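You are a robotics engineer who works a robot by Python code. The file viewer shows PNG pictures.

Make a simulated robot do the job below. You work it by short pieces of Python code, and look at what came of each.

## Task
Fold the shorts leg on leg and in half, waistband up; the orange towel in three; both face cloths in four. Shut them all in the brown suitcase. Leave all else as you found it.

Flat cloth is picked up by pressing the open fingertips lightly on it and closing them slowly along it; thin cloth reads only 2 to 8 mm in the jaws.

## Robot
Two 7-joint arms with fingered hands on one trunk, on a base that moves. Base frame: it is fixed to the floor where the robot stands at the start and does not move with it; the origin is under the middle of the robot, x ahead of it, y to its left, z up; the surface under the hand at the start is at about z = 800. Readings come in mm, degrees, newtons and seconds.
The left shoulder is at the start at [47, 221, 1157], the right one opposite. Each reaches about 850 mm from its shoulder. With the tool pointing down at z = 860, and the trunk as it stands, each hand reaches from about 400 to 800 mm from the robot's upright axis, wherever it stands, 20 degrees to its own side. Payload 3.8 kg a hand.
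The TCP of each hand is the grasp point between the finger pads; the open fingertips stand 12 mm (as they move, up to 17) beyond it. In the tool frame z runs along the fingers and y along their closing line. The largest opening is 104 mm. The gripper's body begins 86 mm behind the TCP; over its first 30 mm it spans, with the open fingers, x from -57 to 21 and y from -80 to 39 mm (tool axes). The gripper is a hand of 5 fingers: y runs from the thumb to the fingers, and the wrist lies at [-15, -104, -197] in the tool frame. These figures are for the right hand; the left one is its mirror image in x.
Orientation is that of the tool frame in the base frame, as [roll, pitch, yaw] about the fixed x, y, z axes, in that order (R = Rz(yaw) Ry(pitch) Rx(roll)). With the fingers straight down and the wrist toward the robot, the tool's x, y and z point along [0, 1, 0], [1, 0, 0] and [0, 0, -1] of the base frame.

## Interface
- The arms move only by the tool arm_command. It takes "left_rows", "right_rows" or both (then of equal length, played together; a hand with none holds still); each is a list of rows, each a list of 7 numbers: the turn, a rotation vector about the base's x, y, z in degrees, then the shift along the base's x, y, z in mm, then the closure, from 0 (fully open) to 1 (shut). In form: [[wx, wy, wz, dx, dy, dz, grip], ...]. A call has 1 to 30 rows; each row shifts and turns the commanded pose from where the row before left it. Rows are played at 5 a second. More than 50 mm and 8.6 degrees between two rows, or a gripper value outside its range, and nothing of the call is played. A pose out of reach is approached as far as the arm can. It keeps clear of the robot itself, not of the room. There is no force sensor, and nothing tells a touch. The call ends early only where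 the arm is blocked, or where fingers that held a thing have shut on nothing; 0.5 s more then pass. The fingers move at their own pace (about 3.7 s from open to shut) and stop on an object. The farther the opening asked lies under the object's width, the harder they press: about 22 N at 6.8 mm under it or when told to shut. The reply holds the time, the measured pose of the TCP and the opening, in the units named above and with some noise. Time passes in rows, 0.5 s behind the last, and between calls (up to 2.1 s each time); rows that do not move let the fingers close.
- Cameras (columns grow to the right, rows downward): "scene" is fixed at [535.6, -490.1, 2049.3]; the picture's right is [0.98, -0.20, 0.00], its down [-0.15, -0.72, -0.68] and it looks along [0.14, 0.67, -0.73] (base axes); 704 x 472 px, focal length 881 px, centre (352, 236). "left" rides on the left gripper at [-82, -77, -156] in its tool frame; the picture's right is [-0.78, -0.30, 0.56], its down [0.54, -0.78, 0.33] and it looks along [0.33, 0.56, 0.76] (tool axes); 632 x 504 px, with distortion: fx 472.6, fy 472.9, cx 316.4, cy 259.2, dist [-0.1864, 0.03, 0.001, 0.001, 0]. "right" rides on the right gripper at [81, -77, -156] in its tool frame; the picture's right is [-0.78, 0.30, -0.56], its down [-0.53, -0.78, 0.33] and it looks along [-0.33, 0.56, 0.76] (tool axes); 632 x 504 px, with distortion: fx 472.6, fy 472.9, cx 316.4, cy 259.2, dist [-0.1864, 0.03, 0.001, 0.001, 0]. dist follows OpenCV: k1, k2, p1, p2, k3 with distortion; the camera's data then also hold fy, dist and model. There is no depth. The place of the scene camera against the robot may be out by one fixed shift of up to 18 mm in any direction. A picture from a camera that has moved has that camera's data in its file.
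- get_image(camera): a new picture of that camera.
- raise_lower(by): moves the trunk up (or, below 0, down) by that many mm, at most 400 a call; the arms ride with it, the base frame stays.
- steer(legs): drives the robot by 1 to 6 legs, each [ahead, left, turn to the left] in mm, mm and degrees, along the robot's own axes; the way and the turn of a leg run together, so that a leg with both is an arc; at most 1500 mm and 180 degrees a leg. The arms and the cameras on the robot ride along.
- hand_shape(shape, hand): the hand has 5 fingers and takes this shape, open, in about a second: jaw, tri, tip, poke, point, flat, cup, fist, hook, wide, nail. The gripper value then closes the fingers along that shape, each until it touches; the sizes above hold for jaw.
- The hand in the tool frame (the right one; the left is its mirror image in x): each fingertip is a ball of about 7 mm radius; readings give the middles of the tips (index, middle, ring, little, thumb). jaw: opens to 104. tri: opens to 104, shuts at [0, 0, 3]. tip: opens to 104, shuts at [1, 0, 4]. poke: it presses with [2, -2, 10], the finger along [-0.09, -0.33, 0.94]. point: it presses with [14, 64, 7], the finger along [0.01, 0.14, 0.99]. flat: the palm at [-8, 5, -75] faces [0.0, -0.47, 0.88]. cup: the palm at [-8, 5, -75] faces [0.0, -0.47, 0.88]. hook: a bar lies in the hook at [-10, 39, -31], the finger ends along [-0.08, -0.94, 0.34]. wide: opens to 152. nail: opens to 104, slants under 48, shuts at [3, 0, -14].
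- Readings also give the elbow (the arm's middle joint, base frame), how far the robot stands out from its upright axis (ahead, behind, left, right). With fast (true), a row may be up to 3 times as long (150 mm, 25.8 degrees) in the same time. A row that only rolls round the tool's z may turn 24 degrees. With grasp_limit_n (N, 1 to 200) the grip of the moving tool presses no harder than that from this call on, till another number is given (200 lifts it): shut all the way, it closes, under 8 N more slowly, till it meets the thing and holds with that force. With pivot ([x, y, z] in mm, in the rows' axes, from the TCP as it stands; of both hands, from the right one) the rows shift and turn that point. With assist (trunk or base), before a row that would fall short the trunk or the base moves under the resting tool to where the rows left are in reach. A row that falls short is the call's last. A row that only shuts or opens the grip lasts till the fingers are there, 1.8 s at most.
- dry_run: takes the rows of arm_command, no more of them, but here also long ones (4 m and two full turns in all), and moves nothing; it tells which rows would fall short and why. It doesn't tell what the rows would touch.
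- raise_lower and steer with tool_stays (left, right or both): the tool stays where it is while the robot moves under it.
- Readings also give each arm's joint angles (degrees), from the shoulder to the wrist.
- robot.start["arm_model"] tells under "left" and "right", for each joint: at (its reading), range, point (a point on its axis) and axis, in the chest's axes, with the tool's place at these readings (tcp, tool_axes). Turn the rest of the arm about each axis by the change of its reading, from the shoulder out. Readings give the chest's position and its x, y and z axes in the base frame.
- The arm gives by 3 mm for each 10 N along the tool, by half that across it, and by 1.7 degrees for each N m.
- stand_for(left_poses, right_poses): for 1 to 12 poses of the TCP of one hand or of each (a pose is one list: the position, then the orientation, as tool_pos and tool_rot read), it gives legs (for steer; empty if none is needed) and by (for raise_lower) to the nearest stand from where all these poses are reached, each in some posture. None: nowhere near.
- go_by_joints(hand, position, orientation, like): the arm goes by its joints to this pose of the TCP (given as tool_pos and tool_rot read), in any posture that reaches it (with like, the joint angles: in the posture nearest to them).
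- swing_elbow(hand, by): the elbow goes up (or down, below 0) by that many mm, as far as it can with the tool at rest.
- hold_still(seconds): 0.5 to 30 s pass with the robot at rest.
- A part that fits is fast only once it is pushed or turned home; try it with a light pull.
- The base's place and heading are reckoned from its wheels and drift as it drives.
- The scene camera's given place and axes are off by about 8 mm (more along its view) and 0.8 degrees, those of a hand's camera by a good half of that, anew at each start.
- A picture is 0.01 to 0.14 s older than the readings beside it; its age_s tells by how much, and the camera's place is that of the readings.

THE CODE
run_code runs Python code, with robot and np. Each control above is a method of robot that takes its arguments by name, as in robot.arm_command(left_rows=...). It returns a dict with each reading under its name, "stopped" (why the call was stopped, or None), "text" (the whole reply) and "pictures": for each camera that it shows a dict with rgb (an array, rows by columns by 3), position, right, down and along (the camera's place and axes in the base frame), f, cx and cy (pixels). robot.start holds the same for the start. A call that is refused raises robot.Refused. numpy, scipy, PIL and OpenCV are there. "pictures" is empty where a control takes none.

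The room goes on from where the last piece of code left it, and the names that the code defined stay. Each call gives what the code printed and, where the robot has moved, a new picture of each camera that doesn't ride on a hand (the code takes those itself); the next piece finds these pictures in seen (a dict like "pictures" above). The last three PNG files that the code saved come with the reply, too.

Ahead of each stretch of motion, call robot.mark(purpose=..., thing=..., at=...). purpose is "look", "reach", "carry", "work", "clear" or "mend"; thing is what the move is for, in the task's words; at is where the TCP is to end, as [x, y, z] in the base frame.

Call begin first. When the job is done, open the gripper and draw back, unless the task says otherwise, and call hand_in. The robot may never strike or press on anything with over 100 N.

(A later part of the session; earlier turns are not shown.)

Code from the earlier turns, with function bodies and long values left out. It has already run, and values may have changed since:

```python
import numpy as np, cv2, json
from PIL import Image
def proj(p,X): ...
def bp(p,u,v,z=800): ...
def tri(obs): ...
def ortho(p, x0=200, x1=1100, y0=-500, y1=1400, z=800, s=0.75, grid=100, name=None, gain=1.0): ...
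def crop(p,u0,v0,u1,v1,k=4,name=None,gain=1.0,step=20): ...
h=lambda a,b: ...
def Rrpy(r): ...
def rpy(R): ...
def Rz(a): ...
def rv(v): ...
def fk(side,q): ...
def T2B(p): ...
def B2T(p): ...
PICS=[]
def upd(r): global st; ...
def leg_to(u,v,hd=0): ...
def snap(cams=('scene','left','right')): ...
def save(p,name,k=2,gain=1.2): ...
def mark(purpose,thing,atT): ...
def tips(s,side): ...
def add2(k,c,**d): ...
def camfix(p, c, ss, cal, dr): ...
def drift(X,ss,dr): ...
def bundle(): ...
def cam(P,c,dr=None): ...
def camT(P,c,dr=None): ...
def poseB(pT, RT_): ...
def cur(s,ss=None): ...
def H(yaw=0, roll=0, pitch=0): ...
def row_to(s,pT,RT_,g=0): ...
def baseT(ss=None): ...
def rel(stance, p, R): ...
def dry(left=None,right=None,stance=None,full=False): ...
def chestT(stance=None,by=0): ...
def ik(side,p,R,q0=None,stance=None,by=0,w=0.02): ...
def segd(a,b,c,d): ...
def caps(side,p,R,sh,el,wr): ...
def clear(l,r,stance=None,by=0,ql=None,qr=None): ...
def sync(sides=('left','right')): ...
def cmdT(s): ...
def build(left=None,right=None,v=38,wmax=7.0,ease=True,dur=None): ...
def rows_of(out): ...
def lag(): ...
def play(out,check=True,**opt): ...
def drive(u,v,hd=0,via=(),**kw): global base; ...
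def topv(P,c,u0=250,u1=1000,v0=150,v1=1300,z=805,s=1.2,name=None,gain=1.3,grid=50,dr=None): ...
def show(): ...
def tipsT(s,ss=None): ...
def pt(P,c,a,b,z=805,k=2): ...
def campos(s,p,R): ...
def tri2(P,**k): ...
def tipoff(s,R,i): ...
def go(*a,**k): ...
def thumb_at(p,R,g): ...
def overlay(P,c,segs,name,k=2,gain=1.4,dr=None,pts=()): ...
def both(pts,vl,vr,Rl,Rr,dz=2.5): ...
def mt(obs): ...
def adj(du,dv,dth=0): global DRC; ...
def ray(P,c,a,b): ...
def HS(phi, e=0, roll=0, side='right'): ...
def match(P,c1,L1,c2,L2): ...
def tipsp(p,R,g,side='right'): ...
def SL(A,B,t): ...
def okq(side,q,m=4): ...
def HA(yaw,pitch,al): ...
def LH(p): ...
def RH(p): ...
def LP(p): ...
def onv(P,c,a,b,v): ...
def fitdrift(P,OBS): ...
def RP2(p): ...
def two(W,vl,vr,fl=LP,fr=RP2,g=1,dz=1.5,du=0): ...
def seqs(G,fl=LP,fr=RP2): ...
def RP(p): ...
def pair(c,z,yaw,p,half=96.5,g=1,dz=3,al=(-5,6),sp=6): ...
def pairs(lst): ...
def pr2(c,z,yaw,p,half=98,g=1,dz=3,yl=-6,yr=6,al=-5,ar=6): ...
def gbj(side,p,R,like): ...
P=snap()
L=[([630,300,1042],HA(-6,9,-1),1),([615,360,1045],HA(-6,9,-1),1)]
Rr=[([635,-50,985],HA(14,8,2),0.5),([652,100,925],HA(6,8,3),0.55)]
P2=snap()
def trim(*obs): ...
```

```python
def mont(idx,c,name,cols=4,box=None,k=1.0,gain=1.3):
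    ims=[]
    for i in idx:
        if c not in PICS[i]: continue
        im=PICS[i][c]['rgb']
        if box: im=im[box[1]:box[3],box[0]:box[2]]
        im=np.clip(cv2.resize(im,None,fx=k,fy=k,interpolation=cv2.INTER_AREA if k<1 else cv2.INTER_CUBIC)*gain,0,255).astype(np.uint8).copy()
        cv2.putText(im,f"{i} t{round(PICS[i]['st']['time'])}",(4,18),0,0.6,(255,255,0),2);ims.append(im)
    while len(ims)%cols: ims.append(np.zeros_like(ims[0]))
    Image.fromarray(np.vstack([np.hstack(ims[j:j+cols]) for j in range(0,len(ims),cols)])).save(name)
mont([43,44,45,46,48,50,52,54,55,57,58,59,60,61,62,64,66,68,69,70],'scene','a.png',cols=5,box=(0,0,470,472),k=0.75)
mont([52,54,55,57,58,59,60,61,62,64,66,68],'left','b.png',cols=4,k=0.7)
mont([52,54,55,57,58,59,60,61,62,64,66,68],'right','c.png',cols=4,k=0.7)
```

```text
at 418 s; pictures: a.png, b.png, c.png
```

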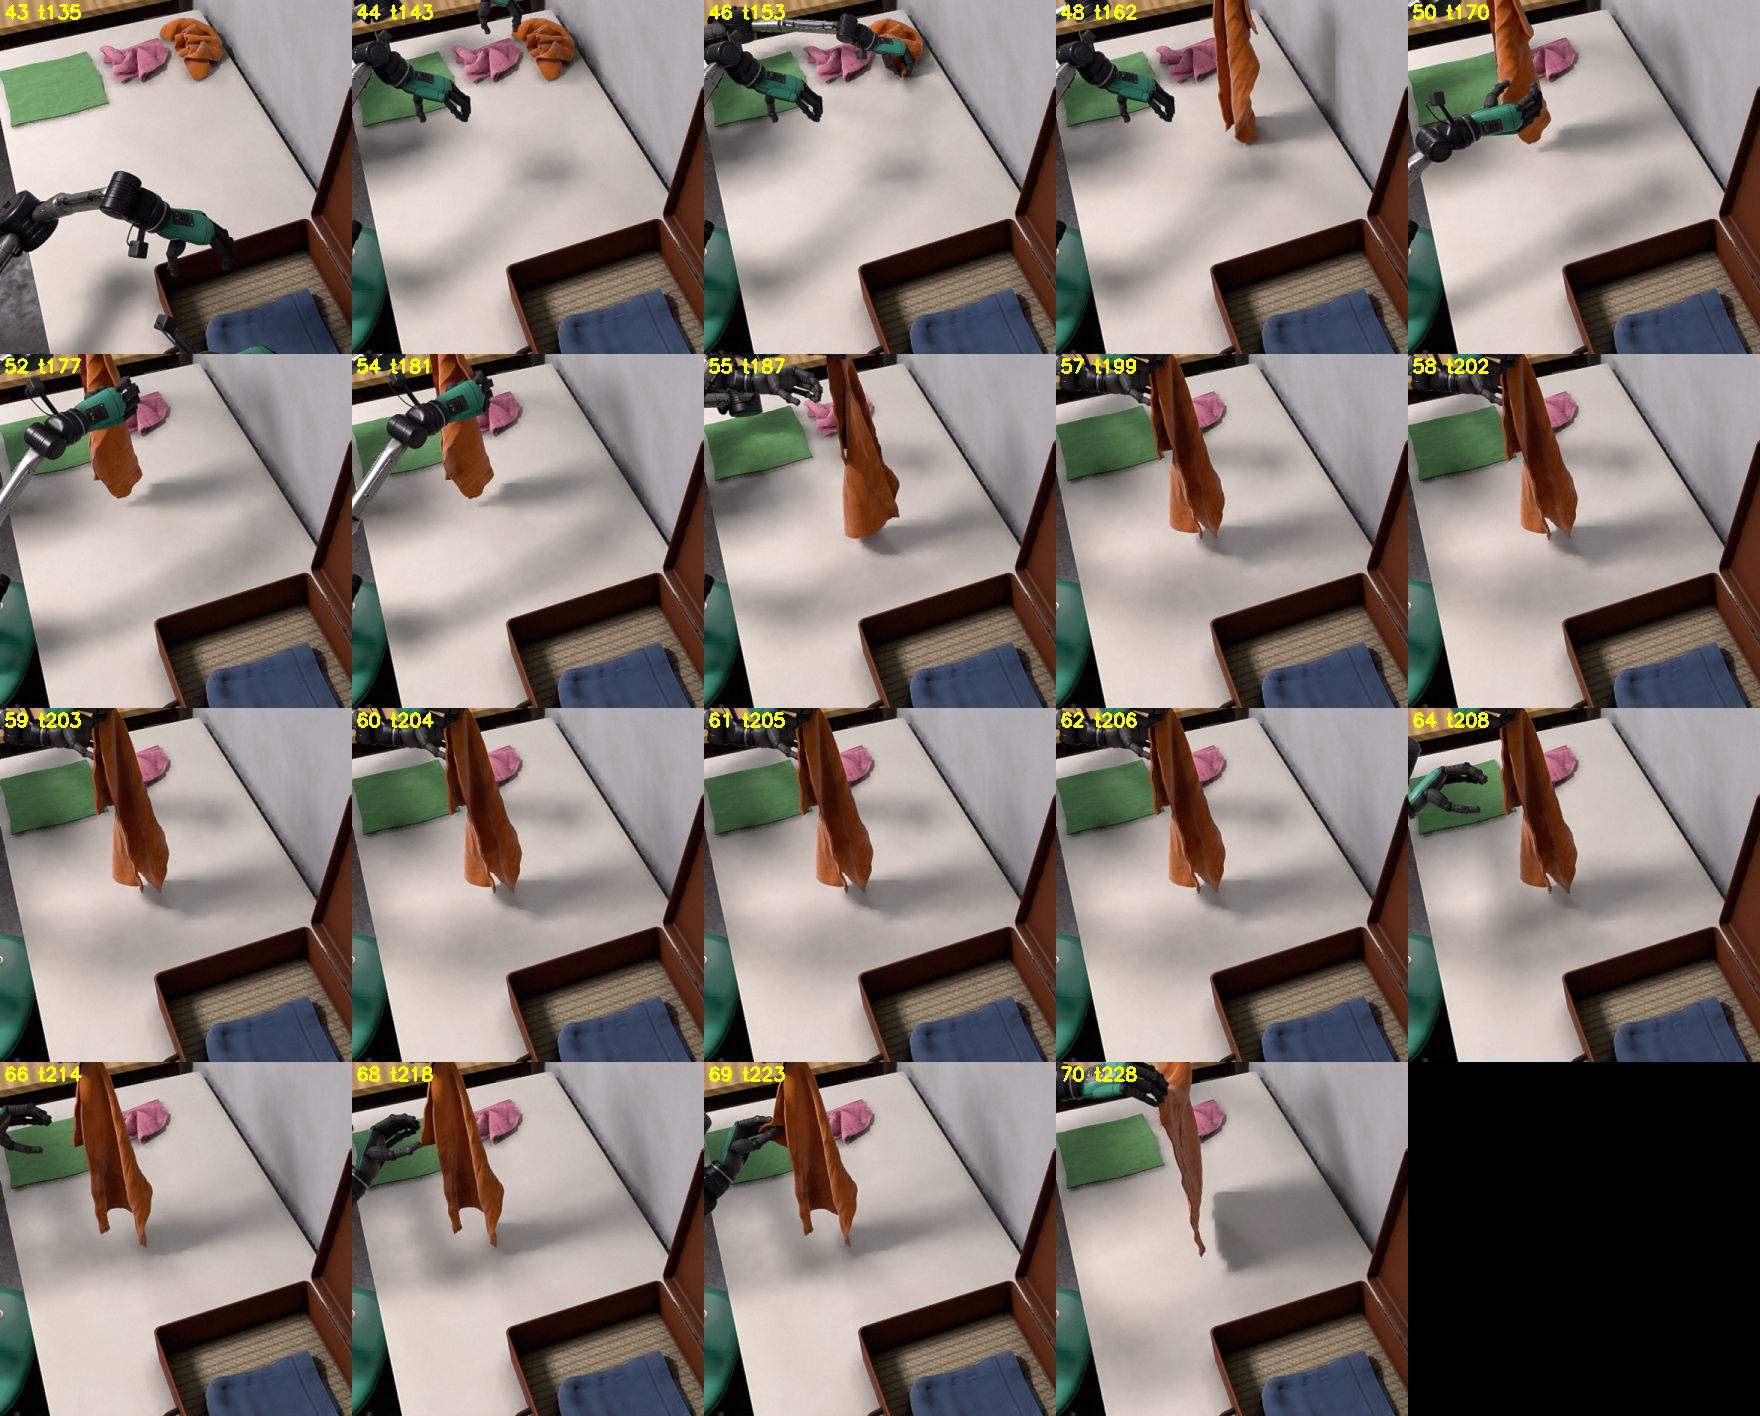

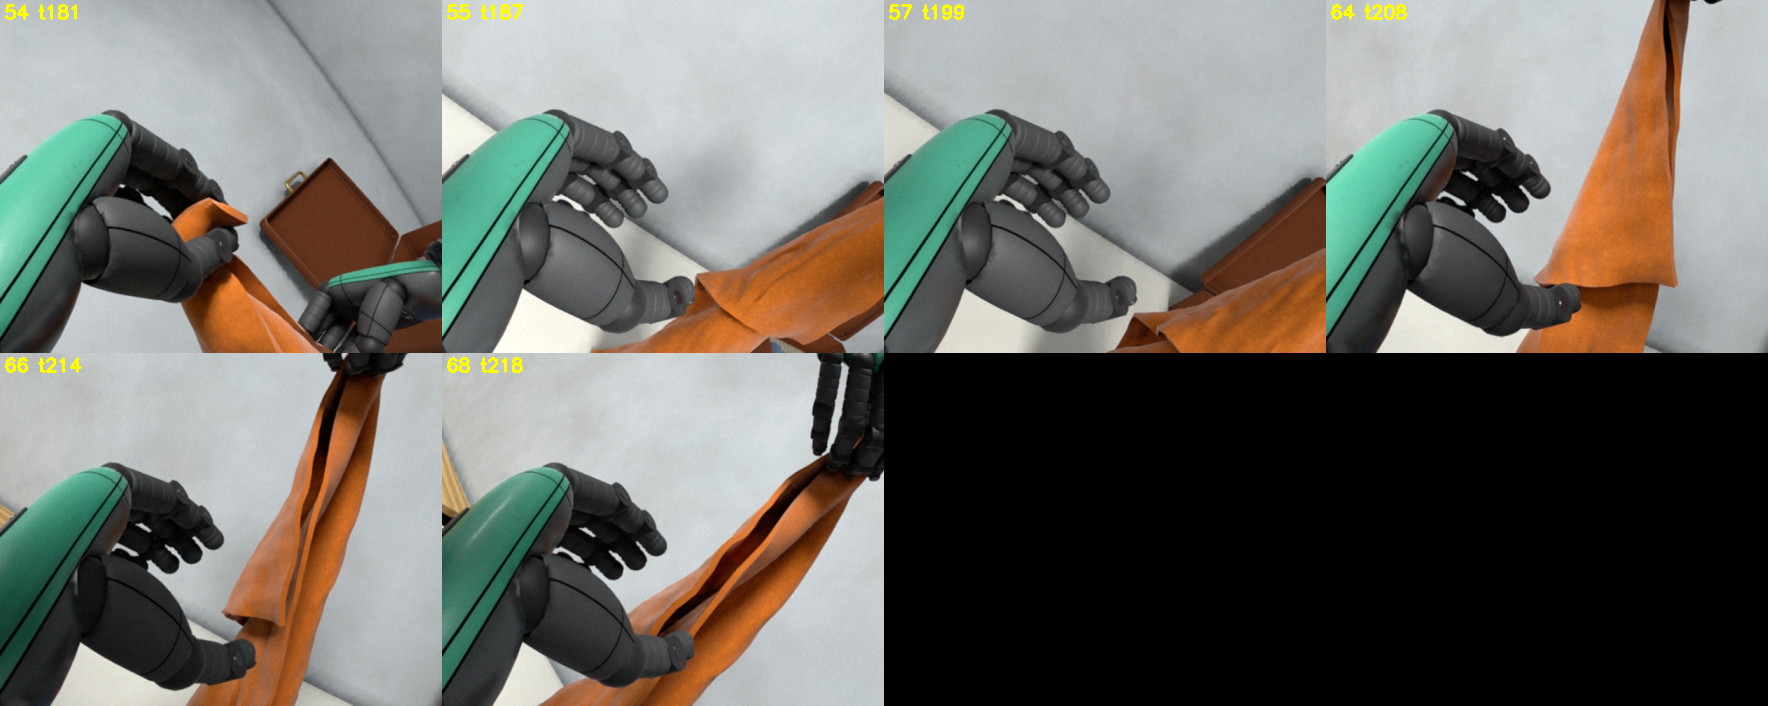

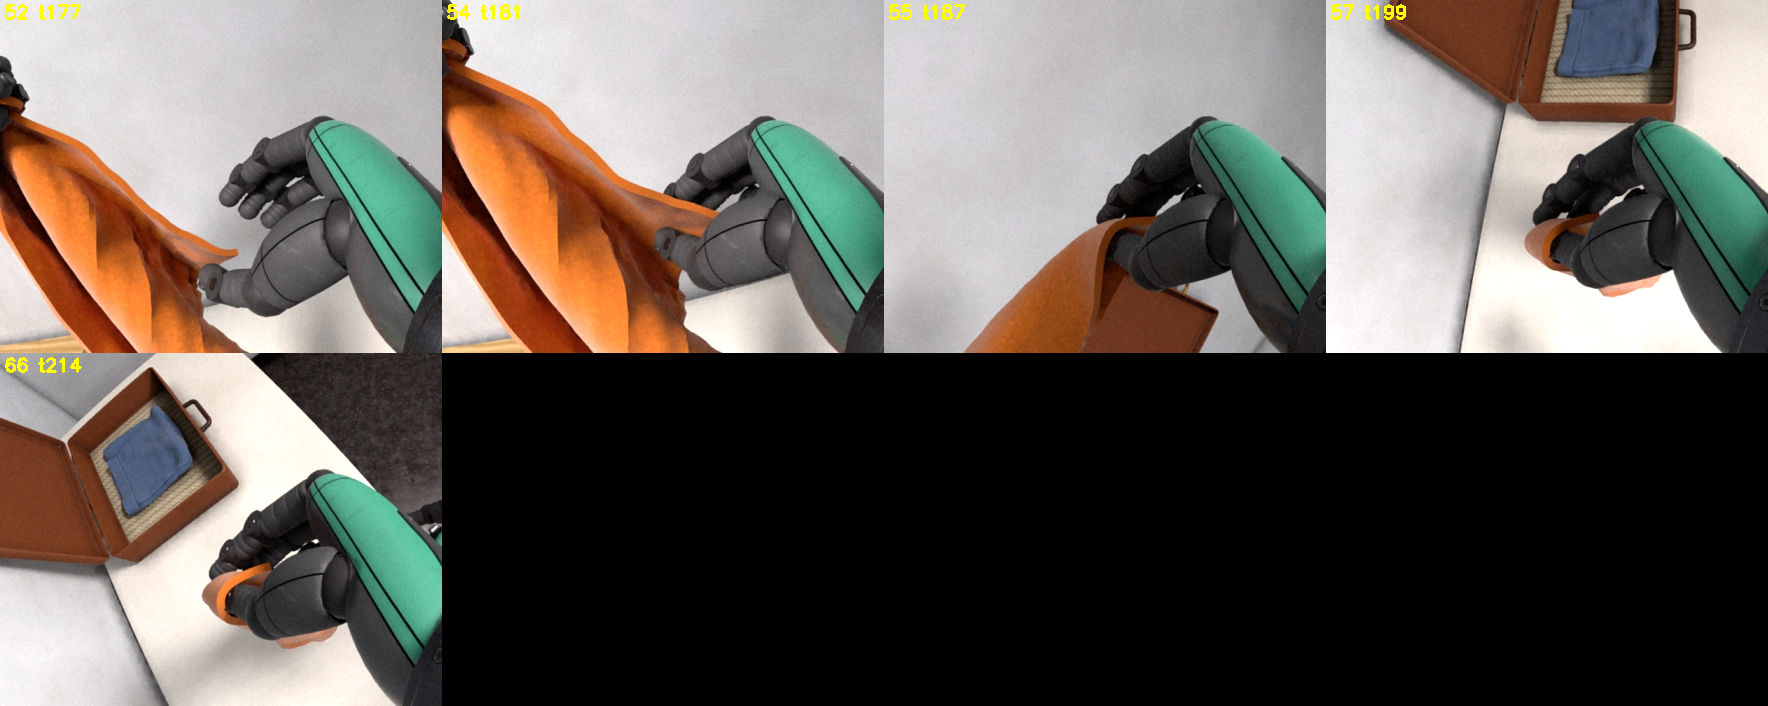

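```python
mont(range(70,82),'scene','a.png',cols=4,box=(0,0,470,472),k=0.9)
mont(range(70,82),'left','b.png',cols=4,k=0.7)
mont(range(70,82),'right','c.png',cols=4,k=0.7)
for i in range(70,82):
    s_=PICS[i]['st'];print(i,B2T(np.array(s_['left_tool_pos'])).round(),np.round(s_['left_tool_rot']),B2T(np.array(s_['right_tool_pos'])).round(),s_['left_grip_width'],s_['right_grip_width'])
```

```text
70 [ 669.  714. 1326.] [126.  18.  54.] [ 577.  519. 1327.] 1.1 1.1
71 [ 702.  703. 1326.] [126.  17.  79.] [ 703.  488. 1326.] 1.1 1.1
72 [382. 713. 836.] [147.  24.  86.] [381. 484. 836.] 1.1 1.1
73 [502. 712. 878.] [178.   5.  95.] [502. 509. 878.] 60.4 63.5
74 [499. 707. 814.] [175.   5.  95.] [503. 506. 820.] 8.4 9.9
75 [514. 709. 901.] [171.   5.  94.] [516. 505. 903.] 6.8 7.2
76 [ 694.  709. 1275.] [147.   4.  92.] [ 695.  503. 1277.] 6.5 7.2
77 [ 696.  161. 1275.] [147.   4.  93.] [ 698.  -45. 1277.] 6.5 7.2
78 [ 619.   97. 1199.] [153.   5.  93.] [ 618. -108. 1201.] 6.5 7.2
79 [ 789.   97. 1036.] [158.   5.  93.] [ 787. -108. 1038.] 6.1 7.2
80 [656.  94. 876.] [158.   5.  94.] [ 655. -111.  877.] 6.1 7.2
81 [ 623.  102. 1010.] [172.   5.  94.] [ 623. -112. 1011.] 67.3 69.2
at 418 s; pictures: a.png, b.png, c.png
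```

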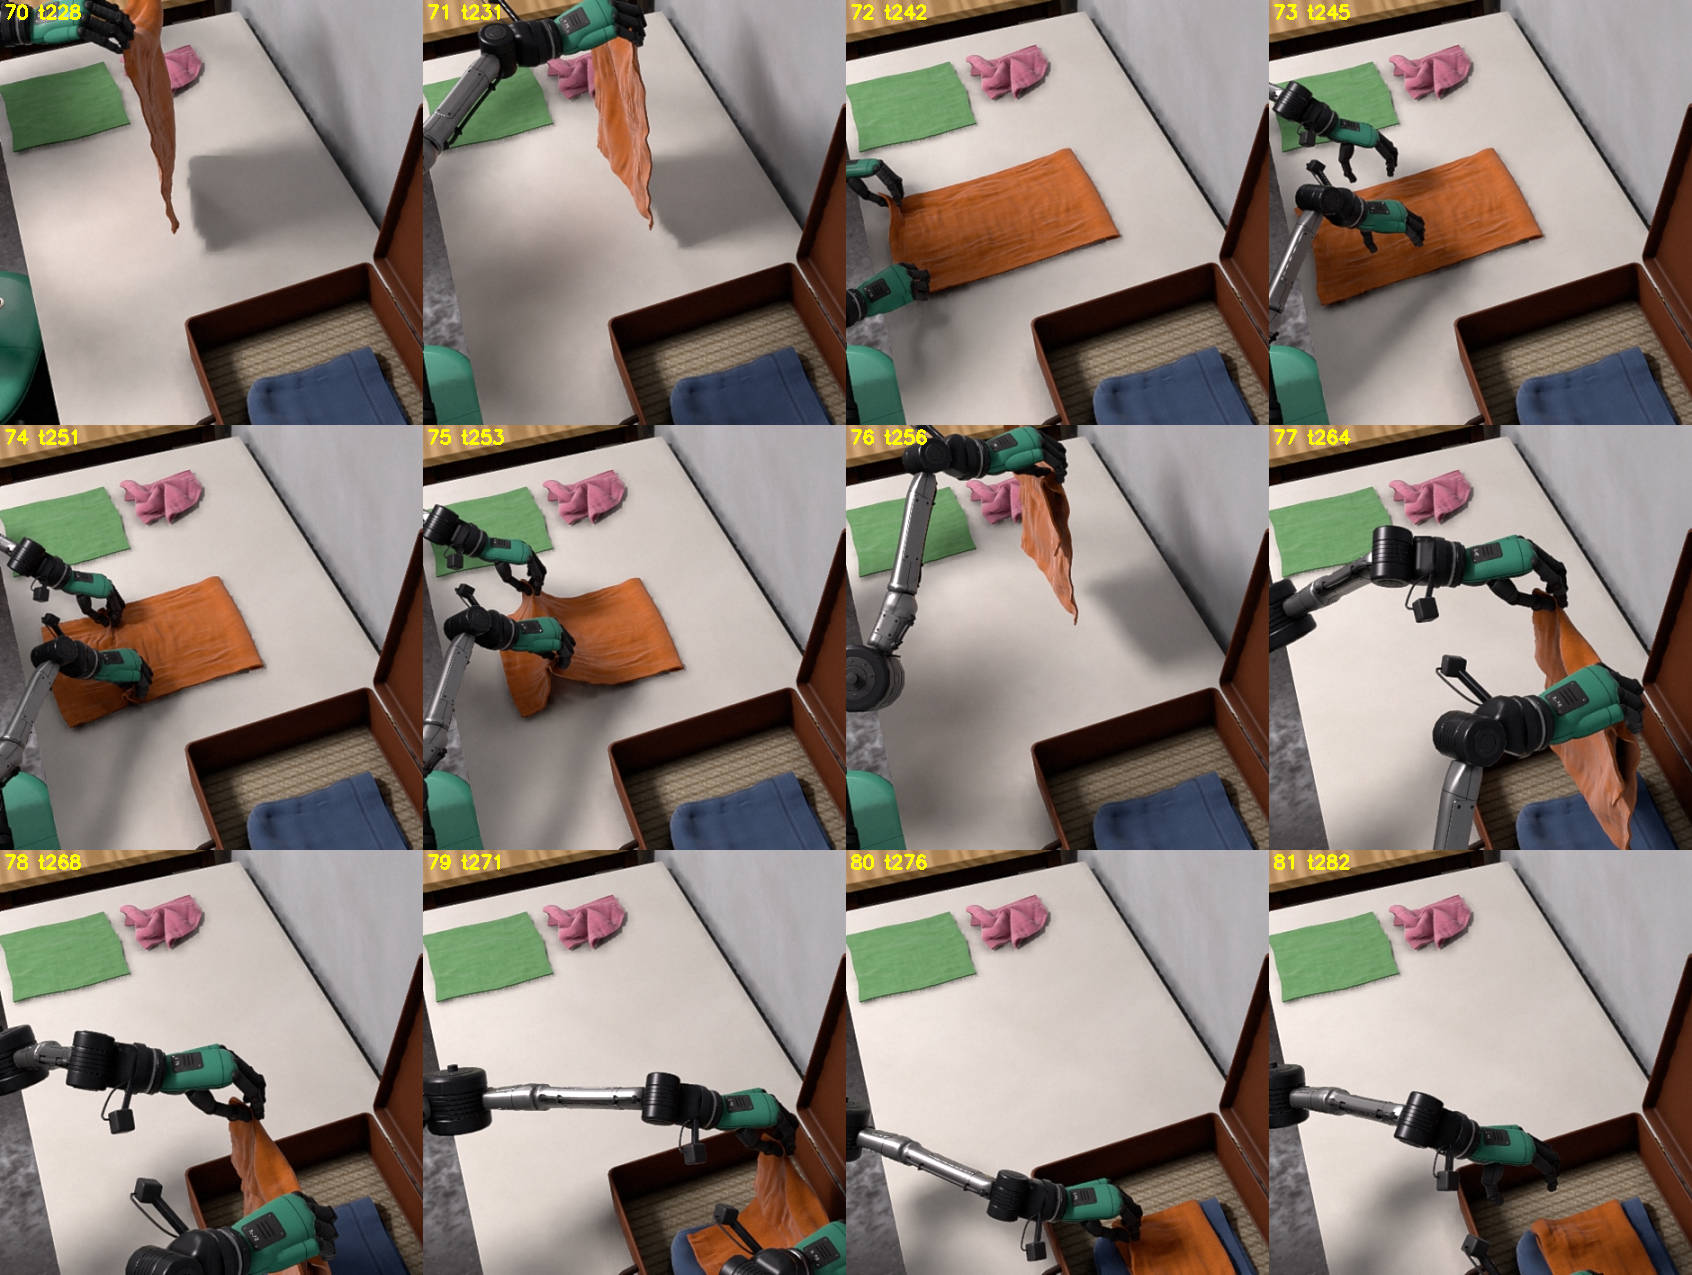

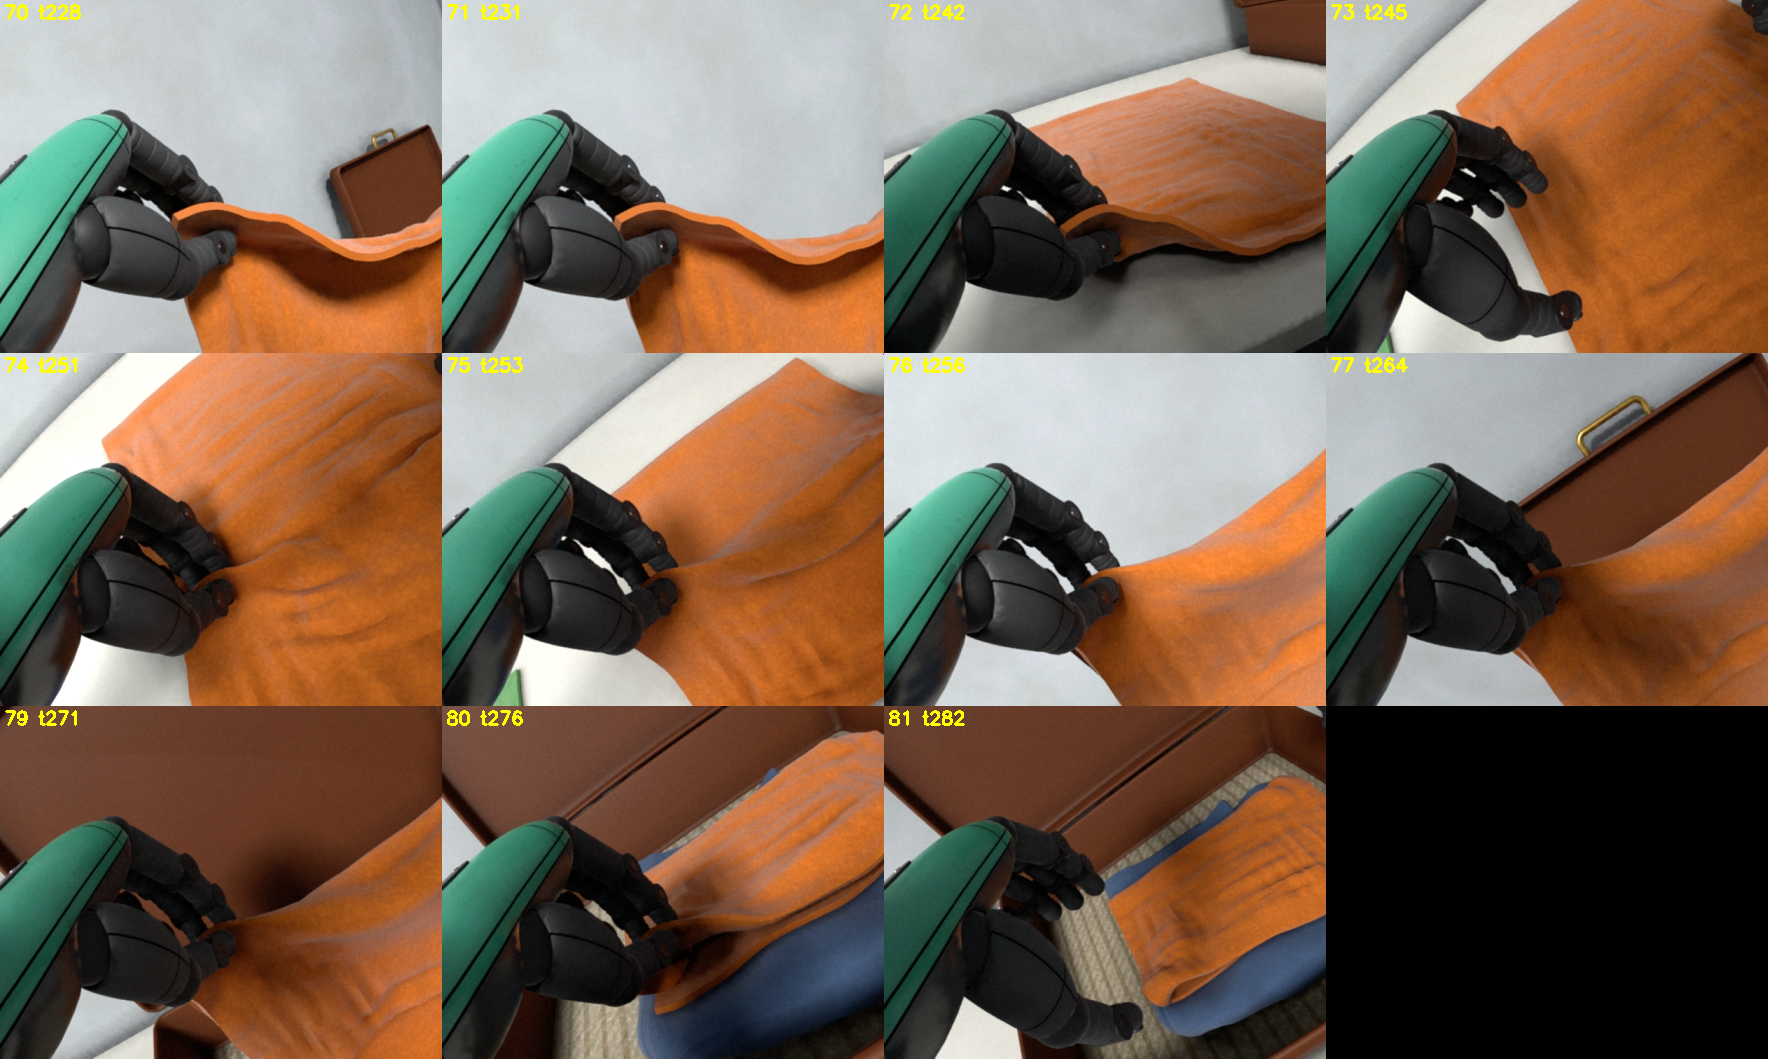

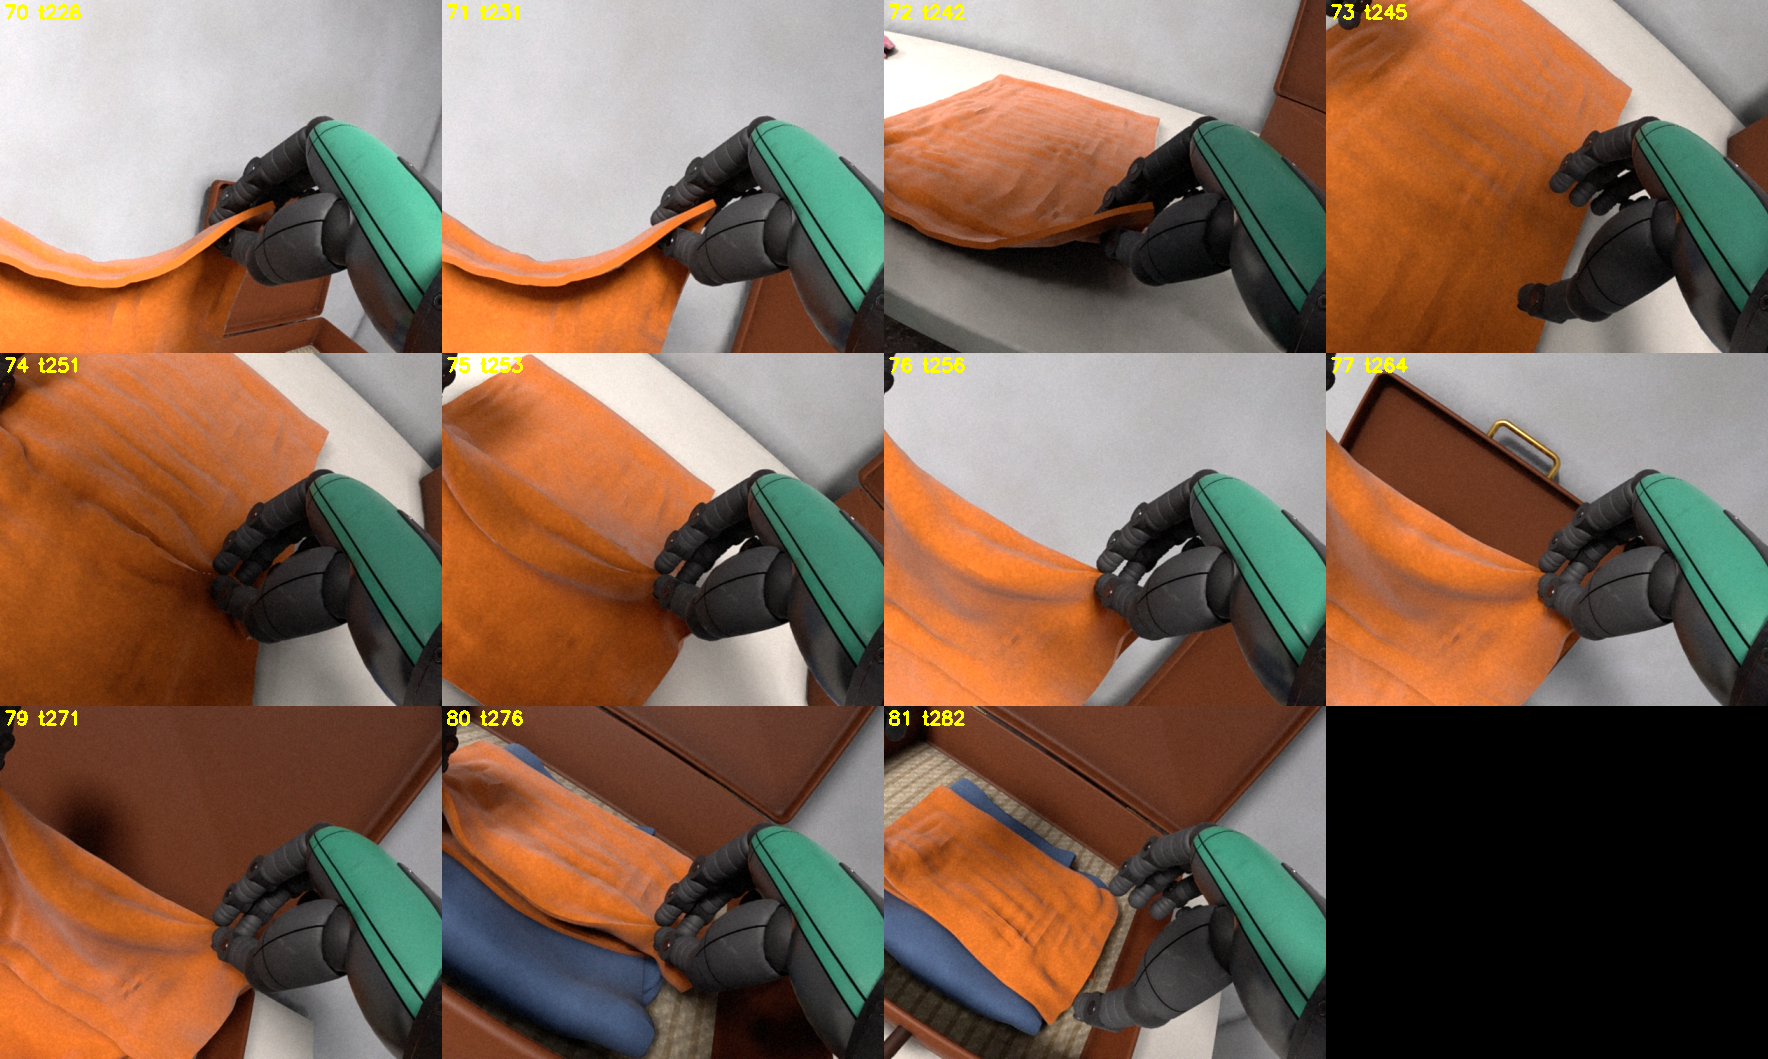

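```python
mark('mend','orange towel',[618,104,862])
Rr=[([688,104,900],HA(5,2,3),0.3),([698,104,866],HA(5,0,3),0.3),([670,104,864],HA(5,0,3),0.36),([640,104,862],HA(5,0,3),0.55),([620,104,860],HA(5,0,3),0.72)]
print(dry(right=Rr))
go(right=Rr,v=[25,14,12,10,10])
show();P2=snap();save(P2['right'],'r.png',gain=1.4);crop(P2['scene'],220,330,460,472,k=5,name='s.png',gain=1.5)
```

```text
every row is in reach
ok lag {'left': [0.9, 0.2, -0.7], 'right': [0.2, 0.8, -0.9]} w 8.4 27.7 t 421.4
left T [ 615.9  360.2 1044.3] rpyT [171.1   0.8  83.9] w 8.4 elbowT [ 231.  450. 1022.] q [58, 52, -14, 97, 56, -85, 10]
right T [620.2 104.8 859.1] rpyT [179.9  -3.   95. ] w 27.7 elbowT [ 354. -215. 1050.] q [84, 5, -81, 72, 41, -72, 65]
base [15.   5.2 -0.6] chest z 1129.7 travel [-203.0, 253.0] t 421.4
at 422 s; pictures: scene, r.png, s.png
```

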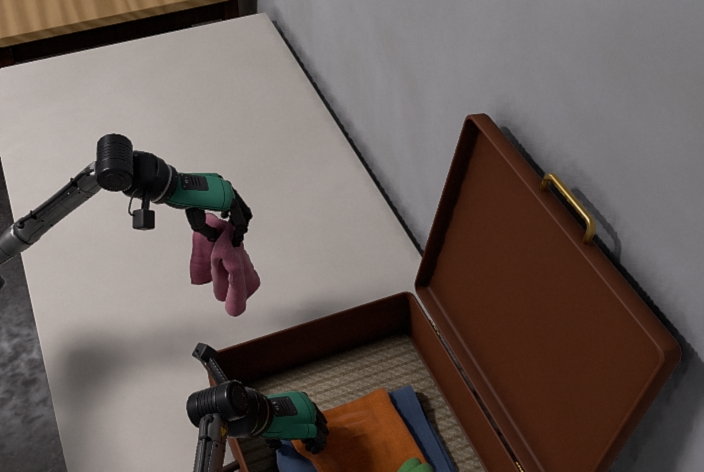

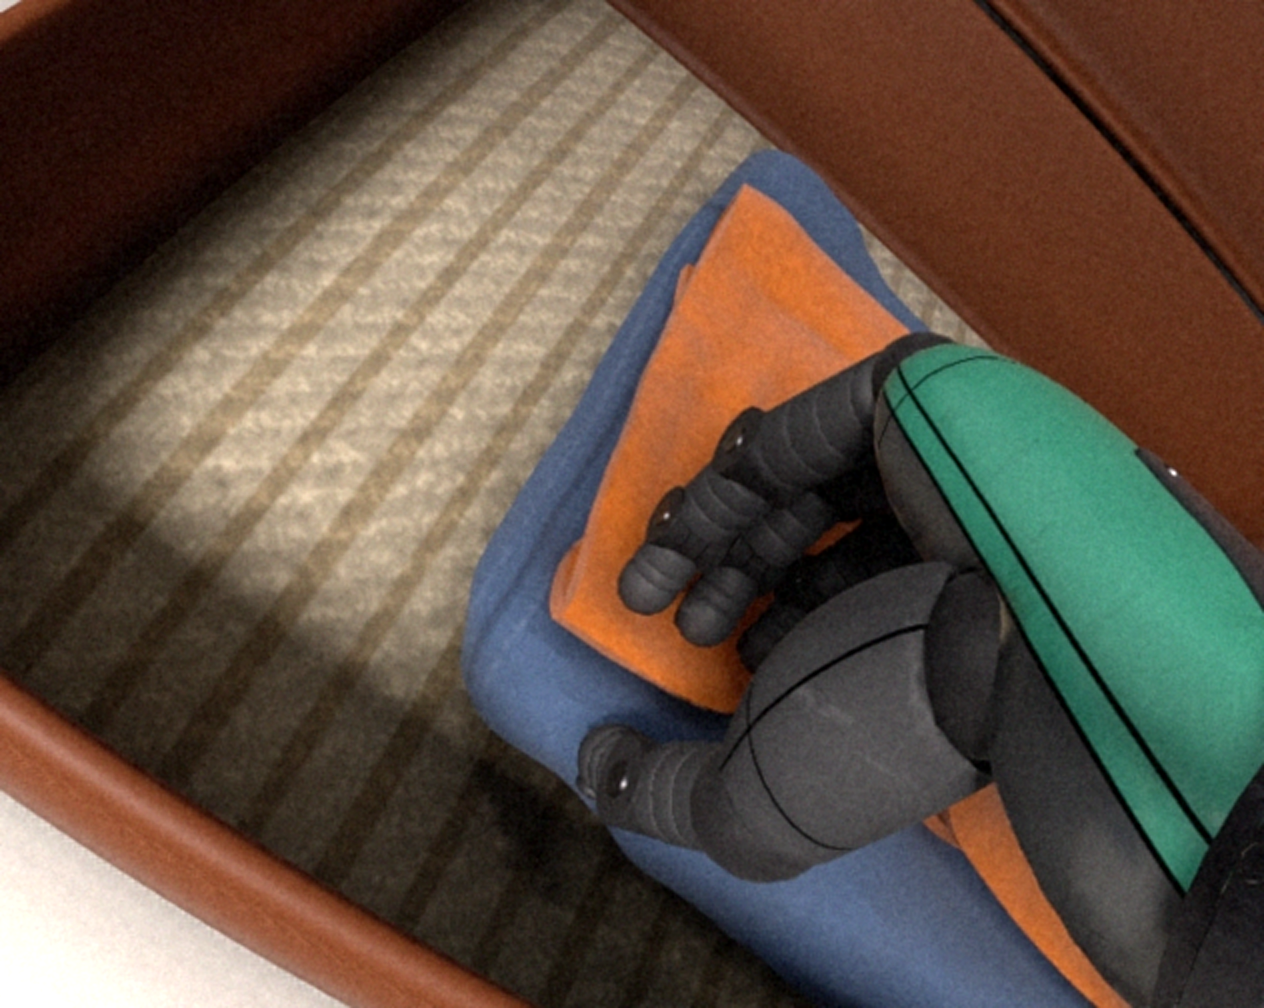

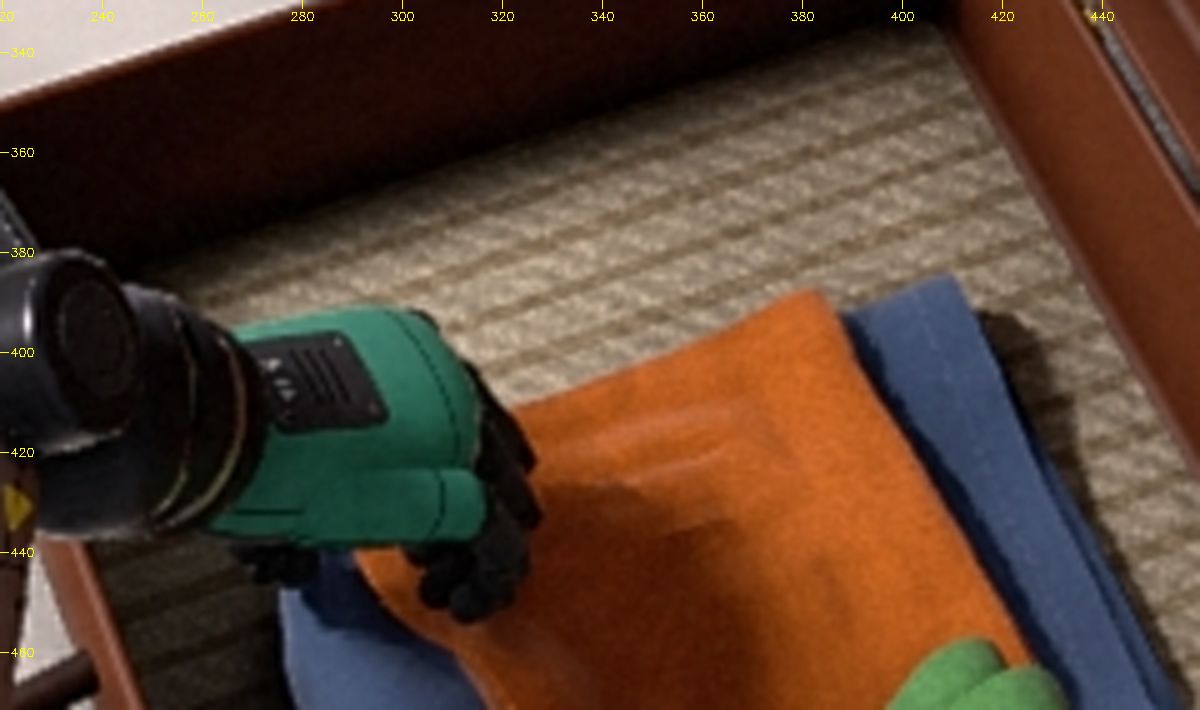

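```python
mark('clear','orange towel',[610,-170,985])
Rr=[([620,102,905],HA(6,3,3),0.65),([612,20,960],HA(20,8,2),0.55),([600,-170,985],HA(38,10,2),0.5)]
print(dry(right=Rr))
go(right=Rr,v=[22,36,40])
show();P=snap();save(P['right'],'r.png',gain=1.4);crop(P['scene'],170,190,290,330,k=7,name='s.png',gain=1.7);topv(P,'right',560,860,-200,200,z=850,s=3,name='l.png',gain=1.3)
```

```text
every row is in reach
ok lag {'left': [1.0, 0.3, -0.8], 'right': [0.5, 1.4, -0.5]} w 8.4 51.3 t 424.2
left T [ 616.   360.3 1044.2] rpyT [171.1   0.8  83.9] w 8.4 elbowT [ 231.  450. 1021.] q [58, 52, -14, 97, 56, -85, 10]
right T [ 600.5 -168.6  984.5] rpyT [169.8  -2.  128.4] w 51.3 elbowT [ 241. -453. 1085.] q [83, 58, -64, 101, 84, -56, 2]
base [15.   5.2 -0.6] chest z 1128.9 travel [-203.0, 253.0] t 424.2
at 424 s; pictures: scene, r.png, s.png, l.png
```

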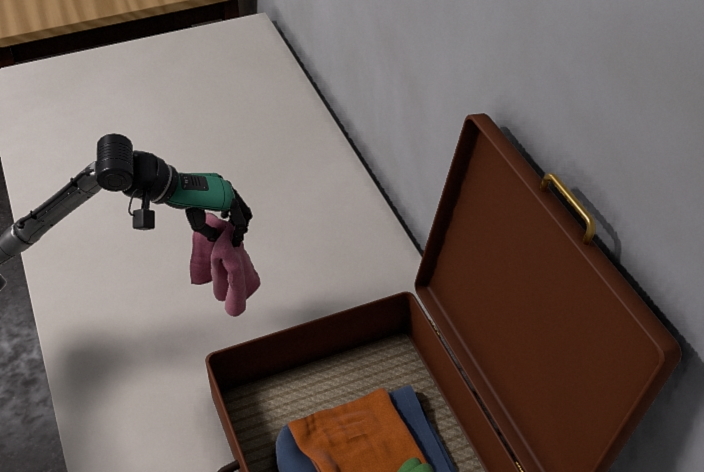

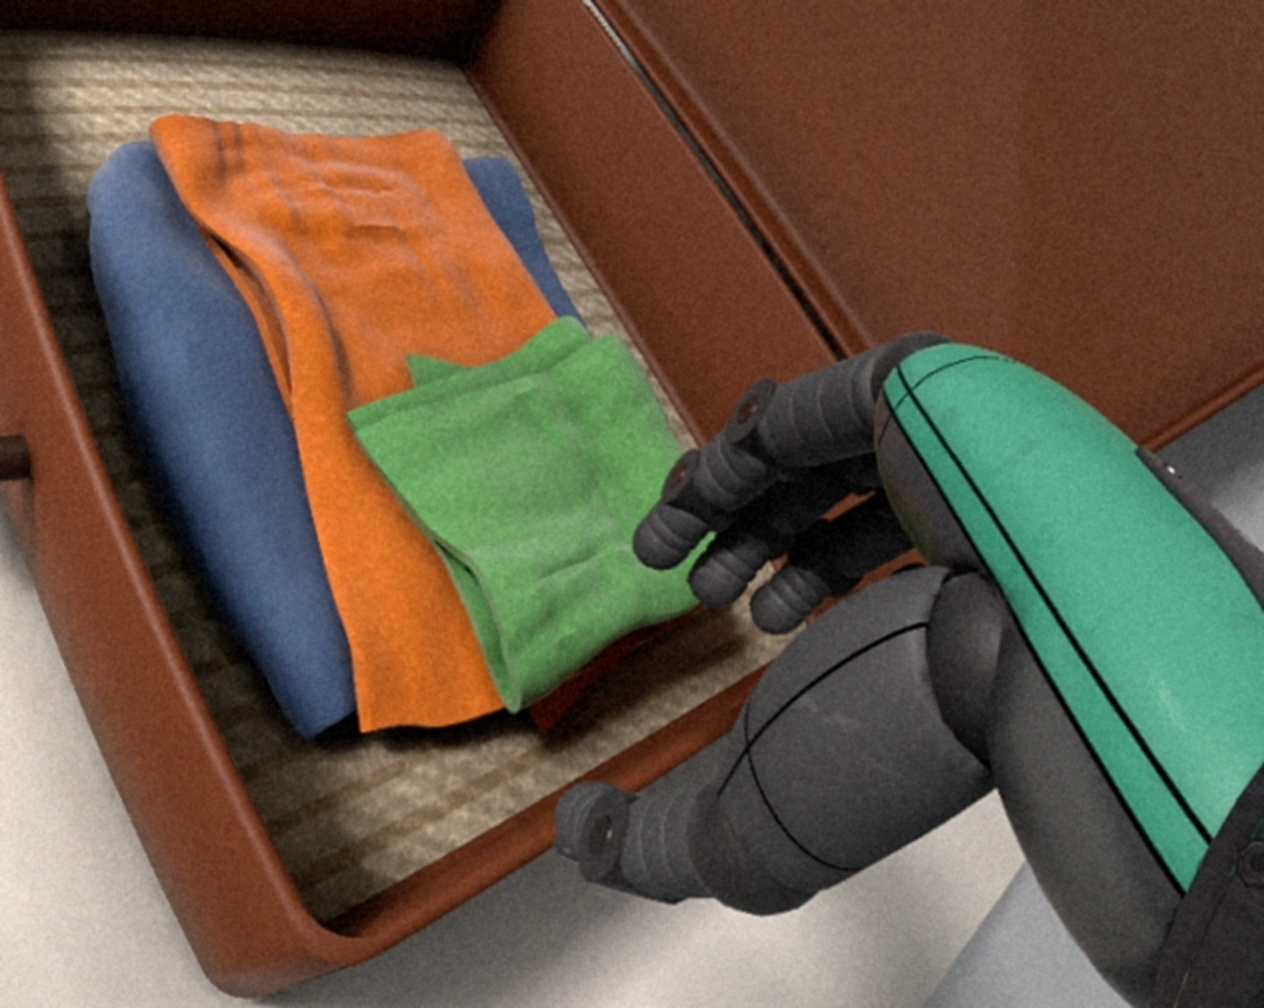

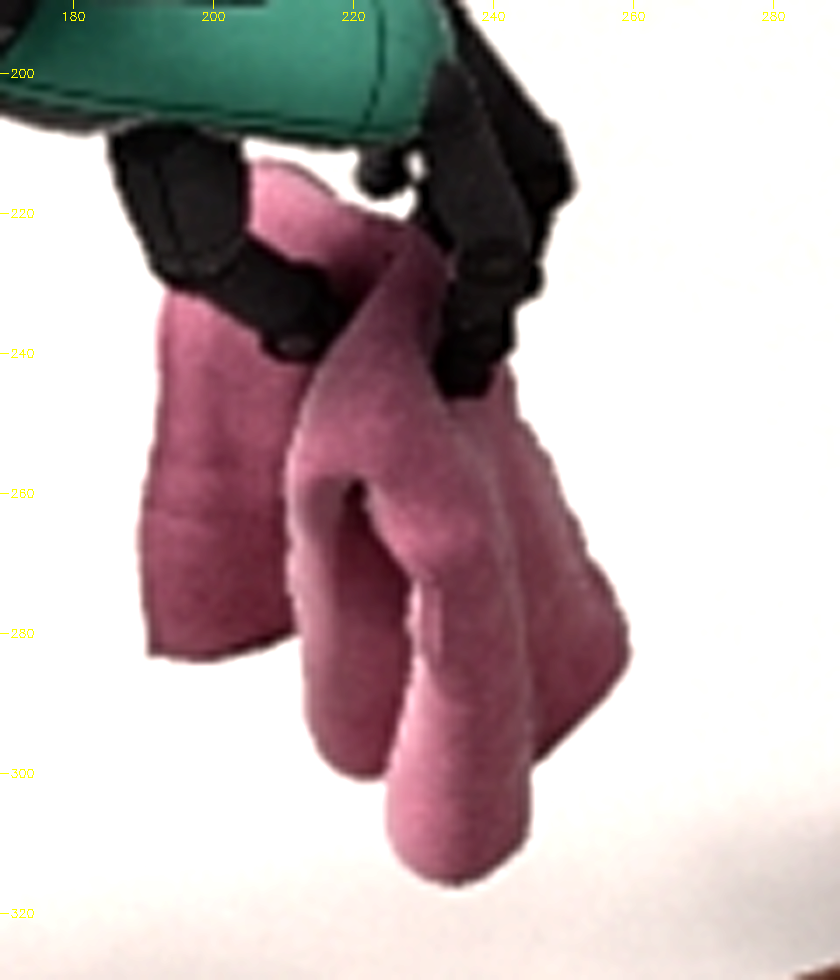

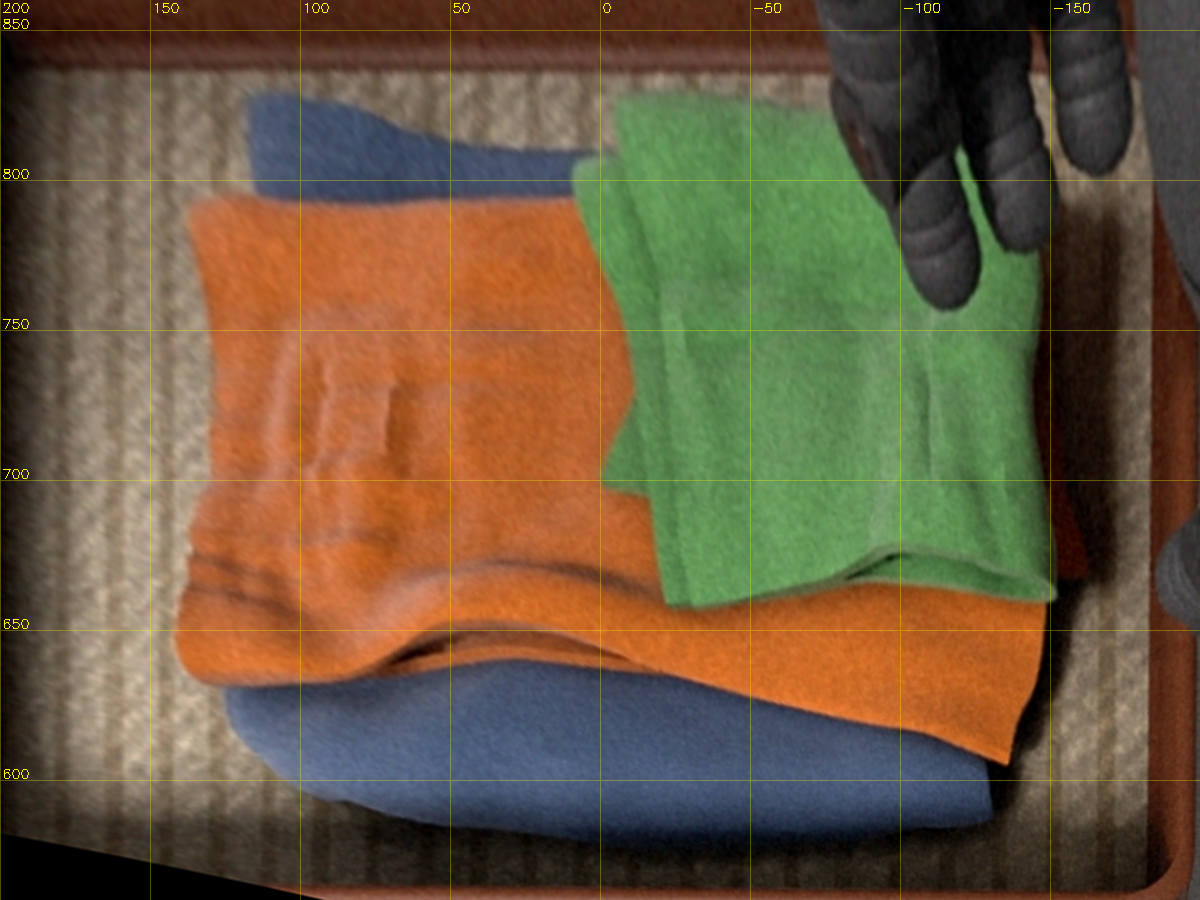

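```python
c0=cur('left')[0];print(c0)
A=trim((P,'scene',470,631),(P,'left',1012,815));B=trim((P,'scene',444,602),(P,'left',927,901));print(A[0]-c0,A[1],B[0]-c0,B[1])
for nm,(a,b) in dict(C=(190.5,283),C2=(211,281),D=(259.5,283),D2=(246,298)).items():
    print(nm,[(onv(P,'scene',a,b,v_)-c0).round() for v_ in (350,380,410)])
C=trim((P,'scene',381,566),(P,'left',897,1000));print(C[0]-c0,C[1])
save(P['left'],'l.png',gain=1.5)
```

```text
[ 615.9529392   360.26049848 1044.2       ]
[  -7.9529392   -34.36049848 -145.6       ] 1.2 [-1.87529392e+01 -6.04984832e-02 -1.40900000e+02] 0.3
C [array([-65., -10., -64.]), array([-61.,  20., -98.]), array([ -57.,   50., -132.])]
C2 [array([-33., -10., -73.]), array([ -28.,   20., -108.]), array([ -22.,   50., -142.])]
D [array([  46.,  -10., -113.]), array([  54.,   20., -148.]), array([  62.,   50., -184.])]
D2 [array([  21.,  -10., -140.]), array([  28.,   20., -177.]), array([  34.,   50., -213.])]
[-60.8529392   -2.66049848 -69.8       ] 7.5
at 424 s; pictures: l.png
```

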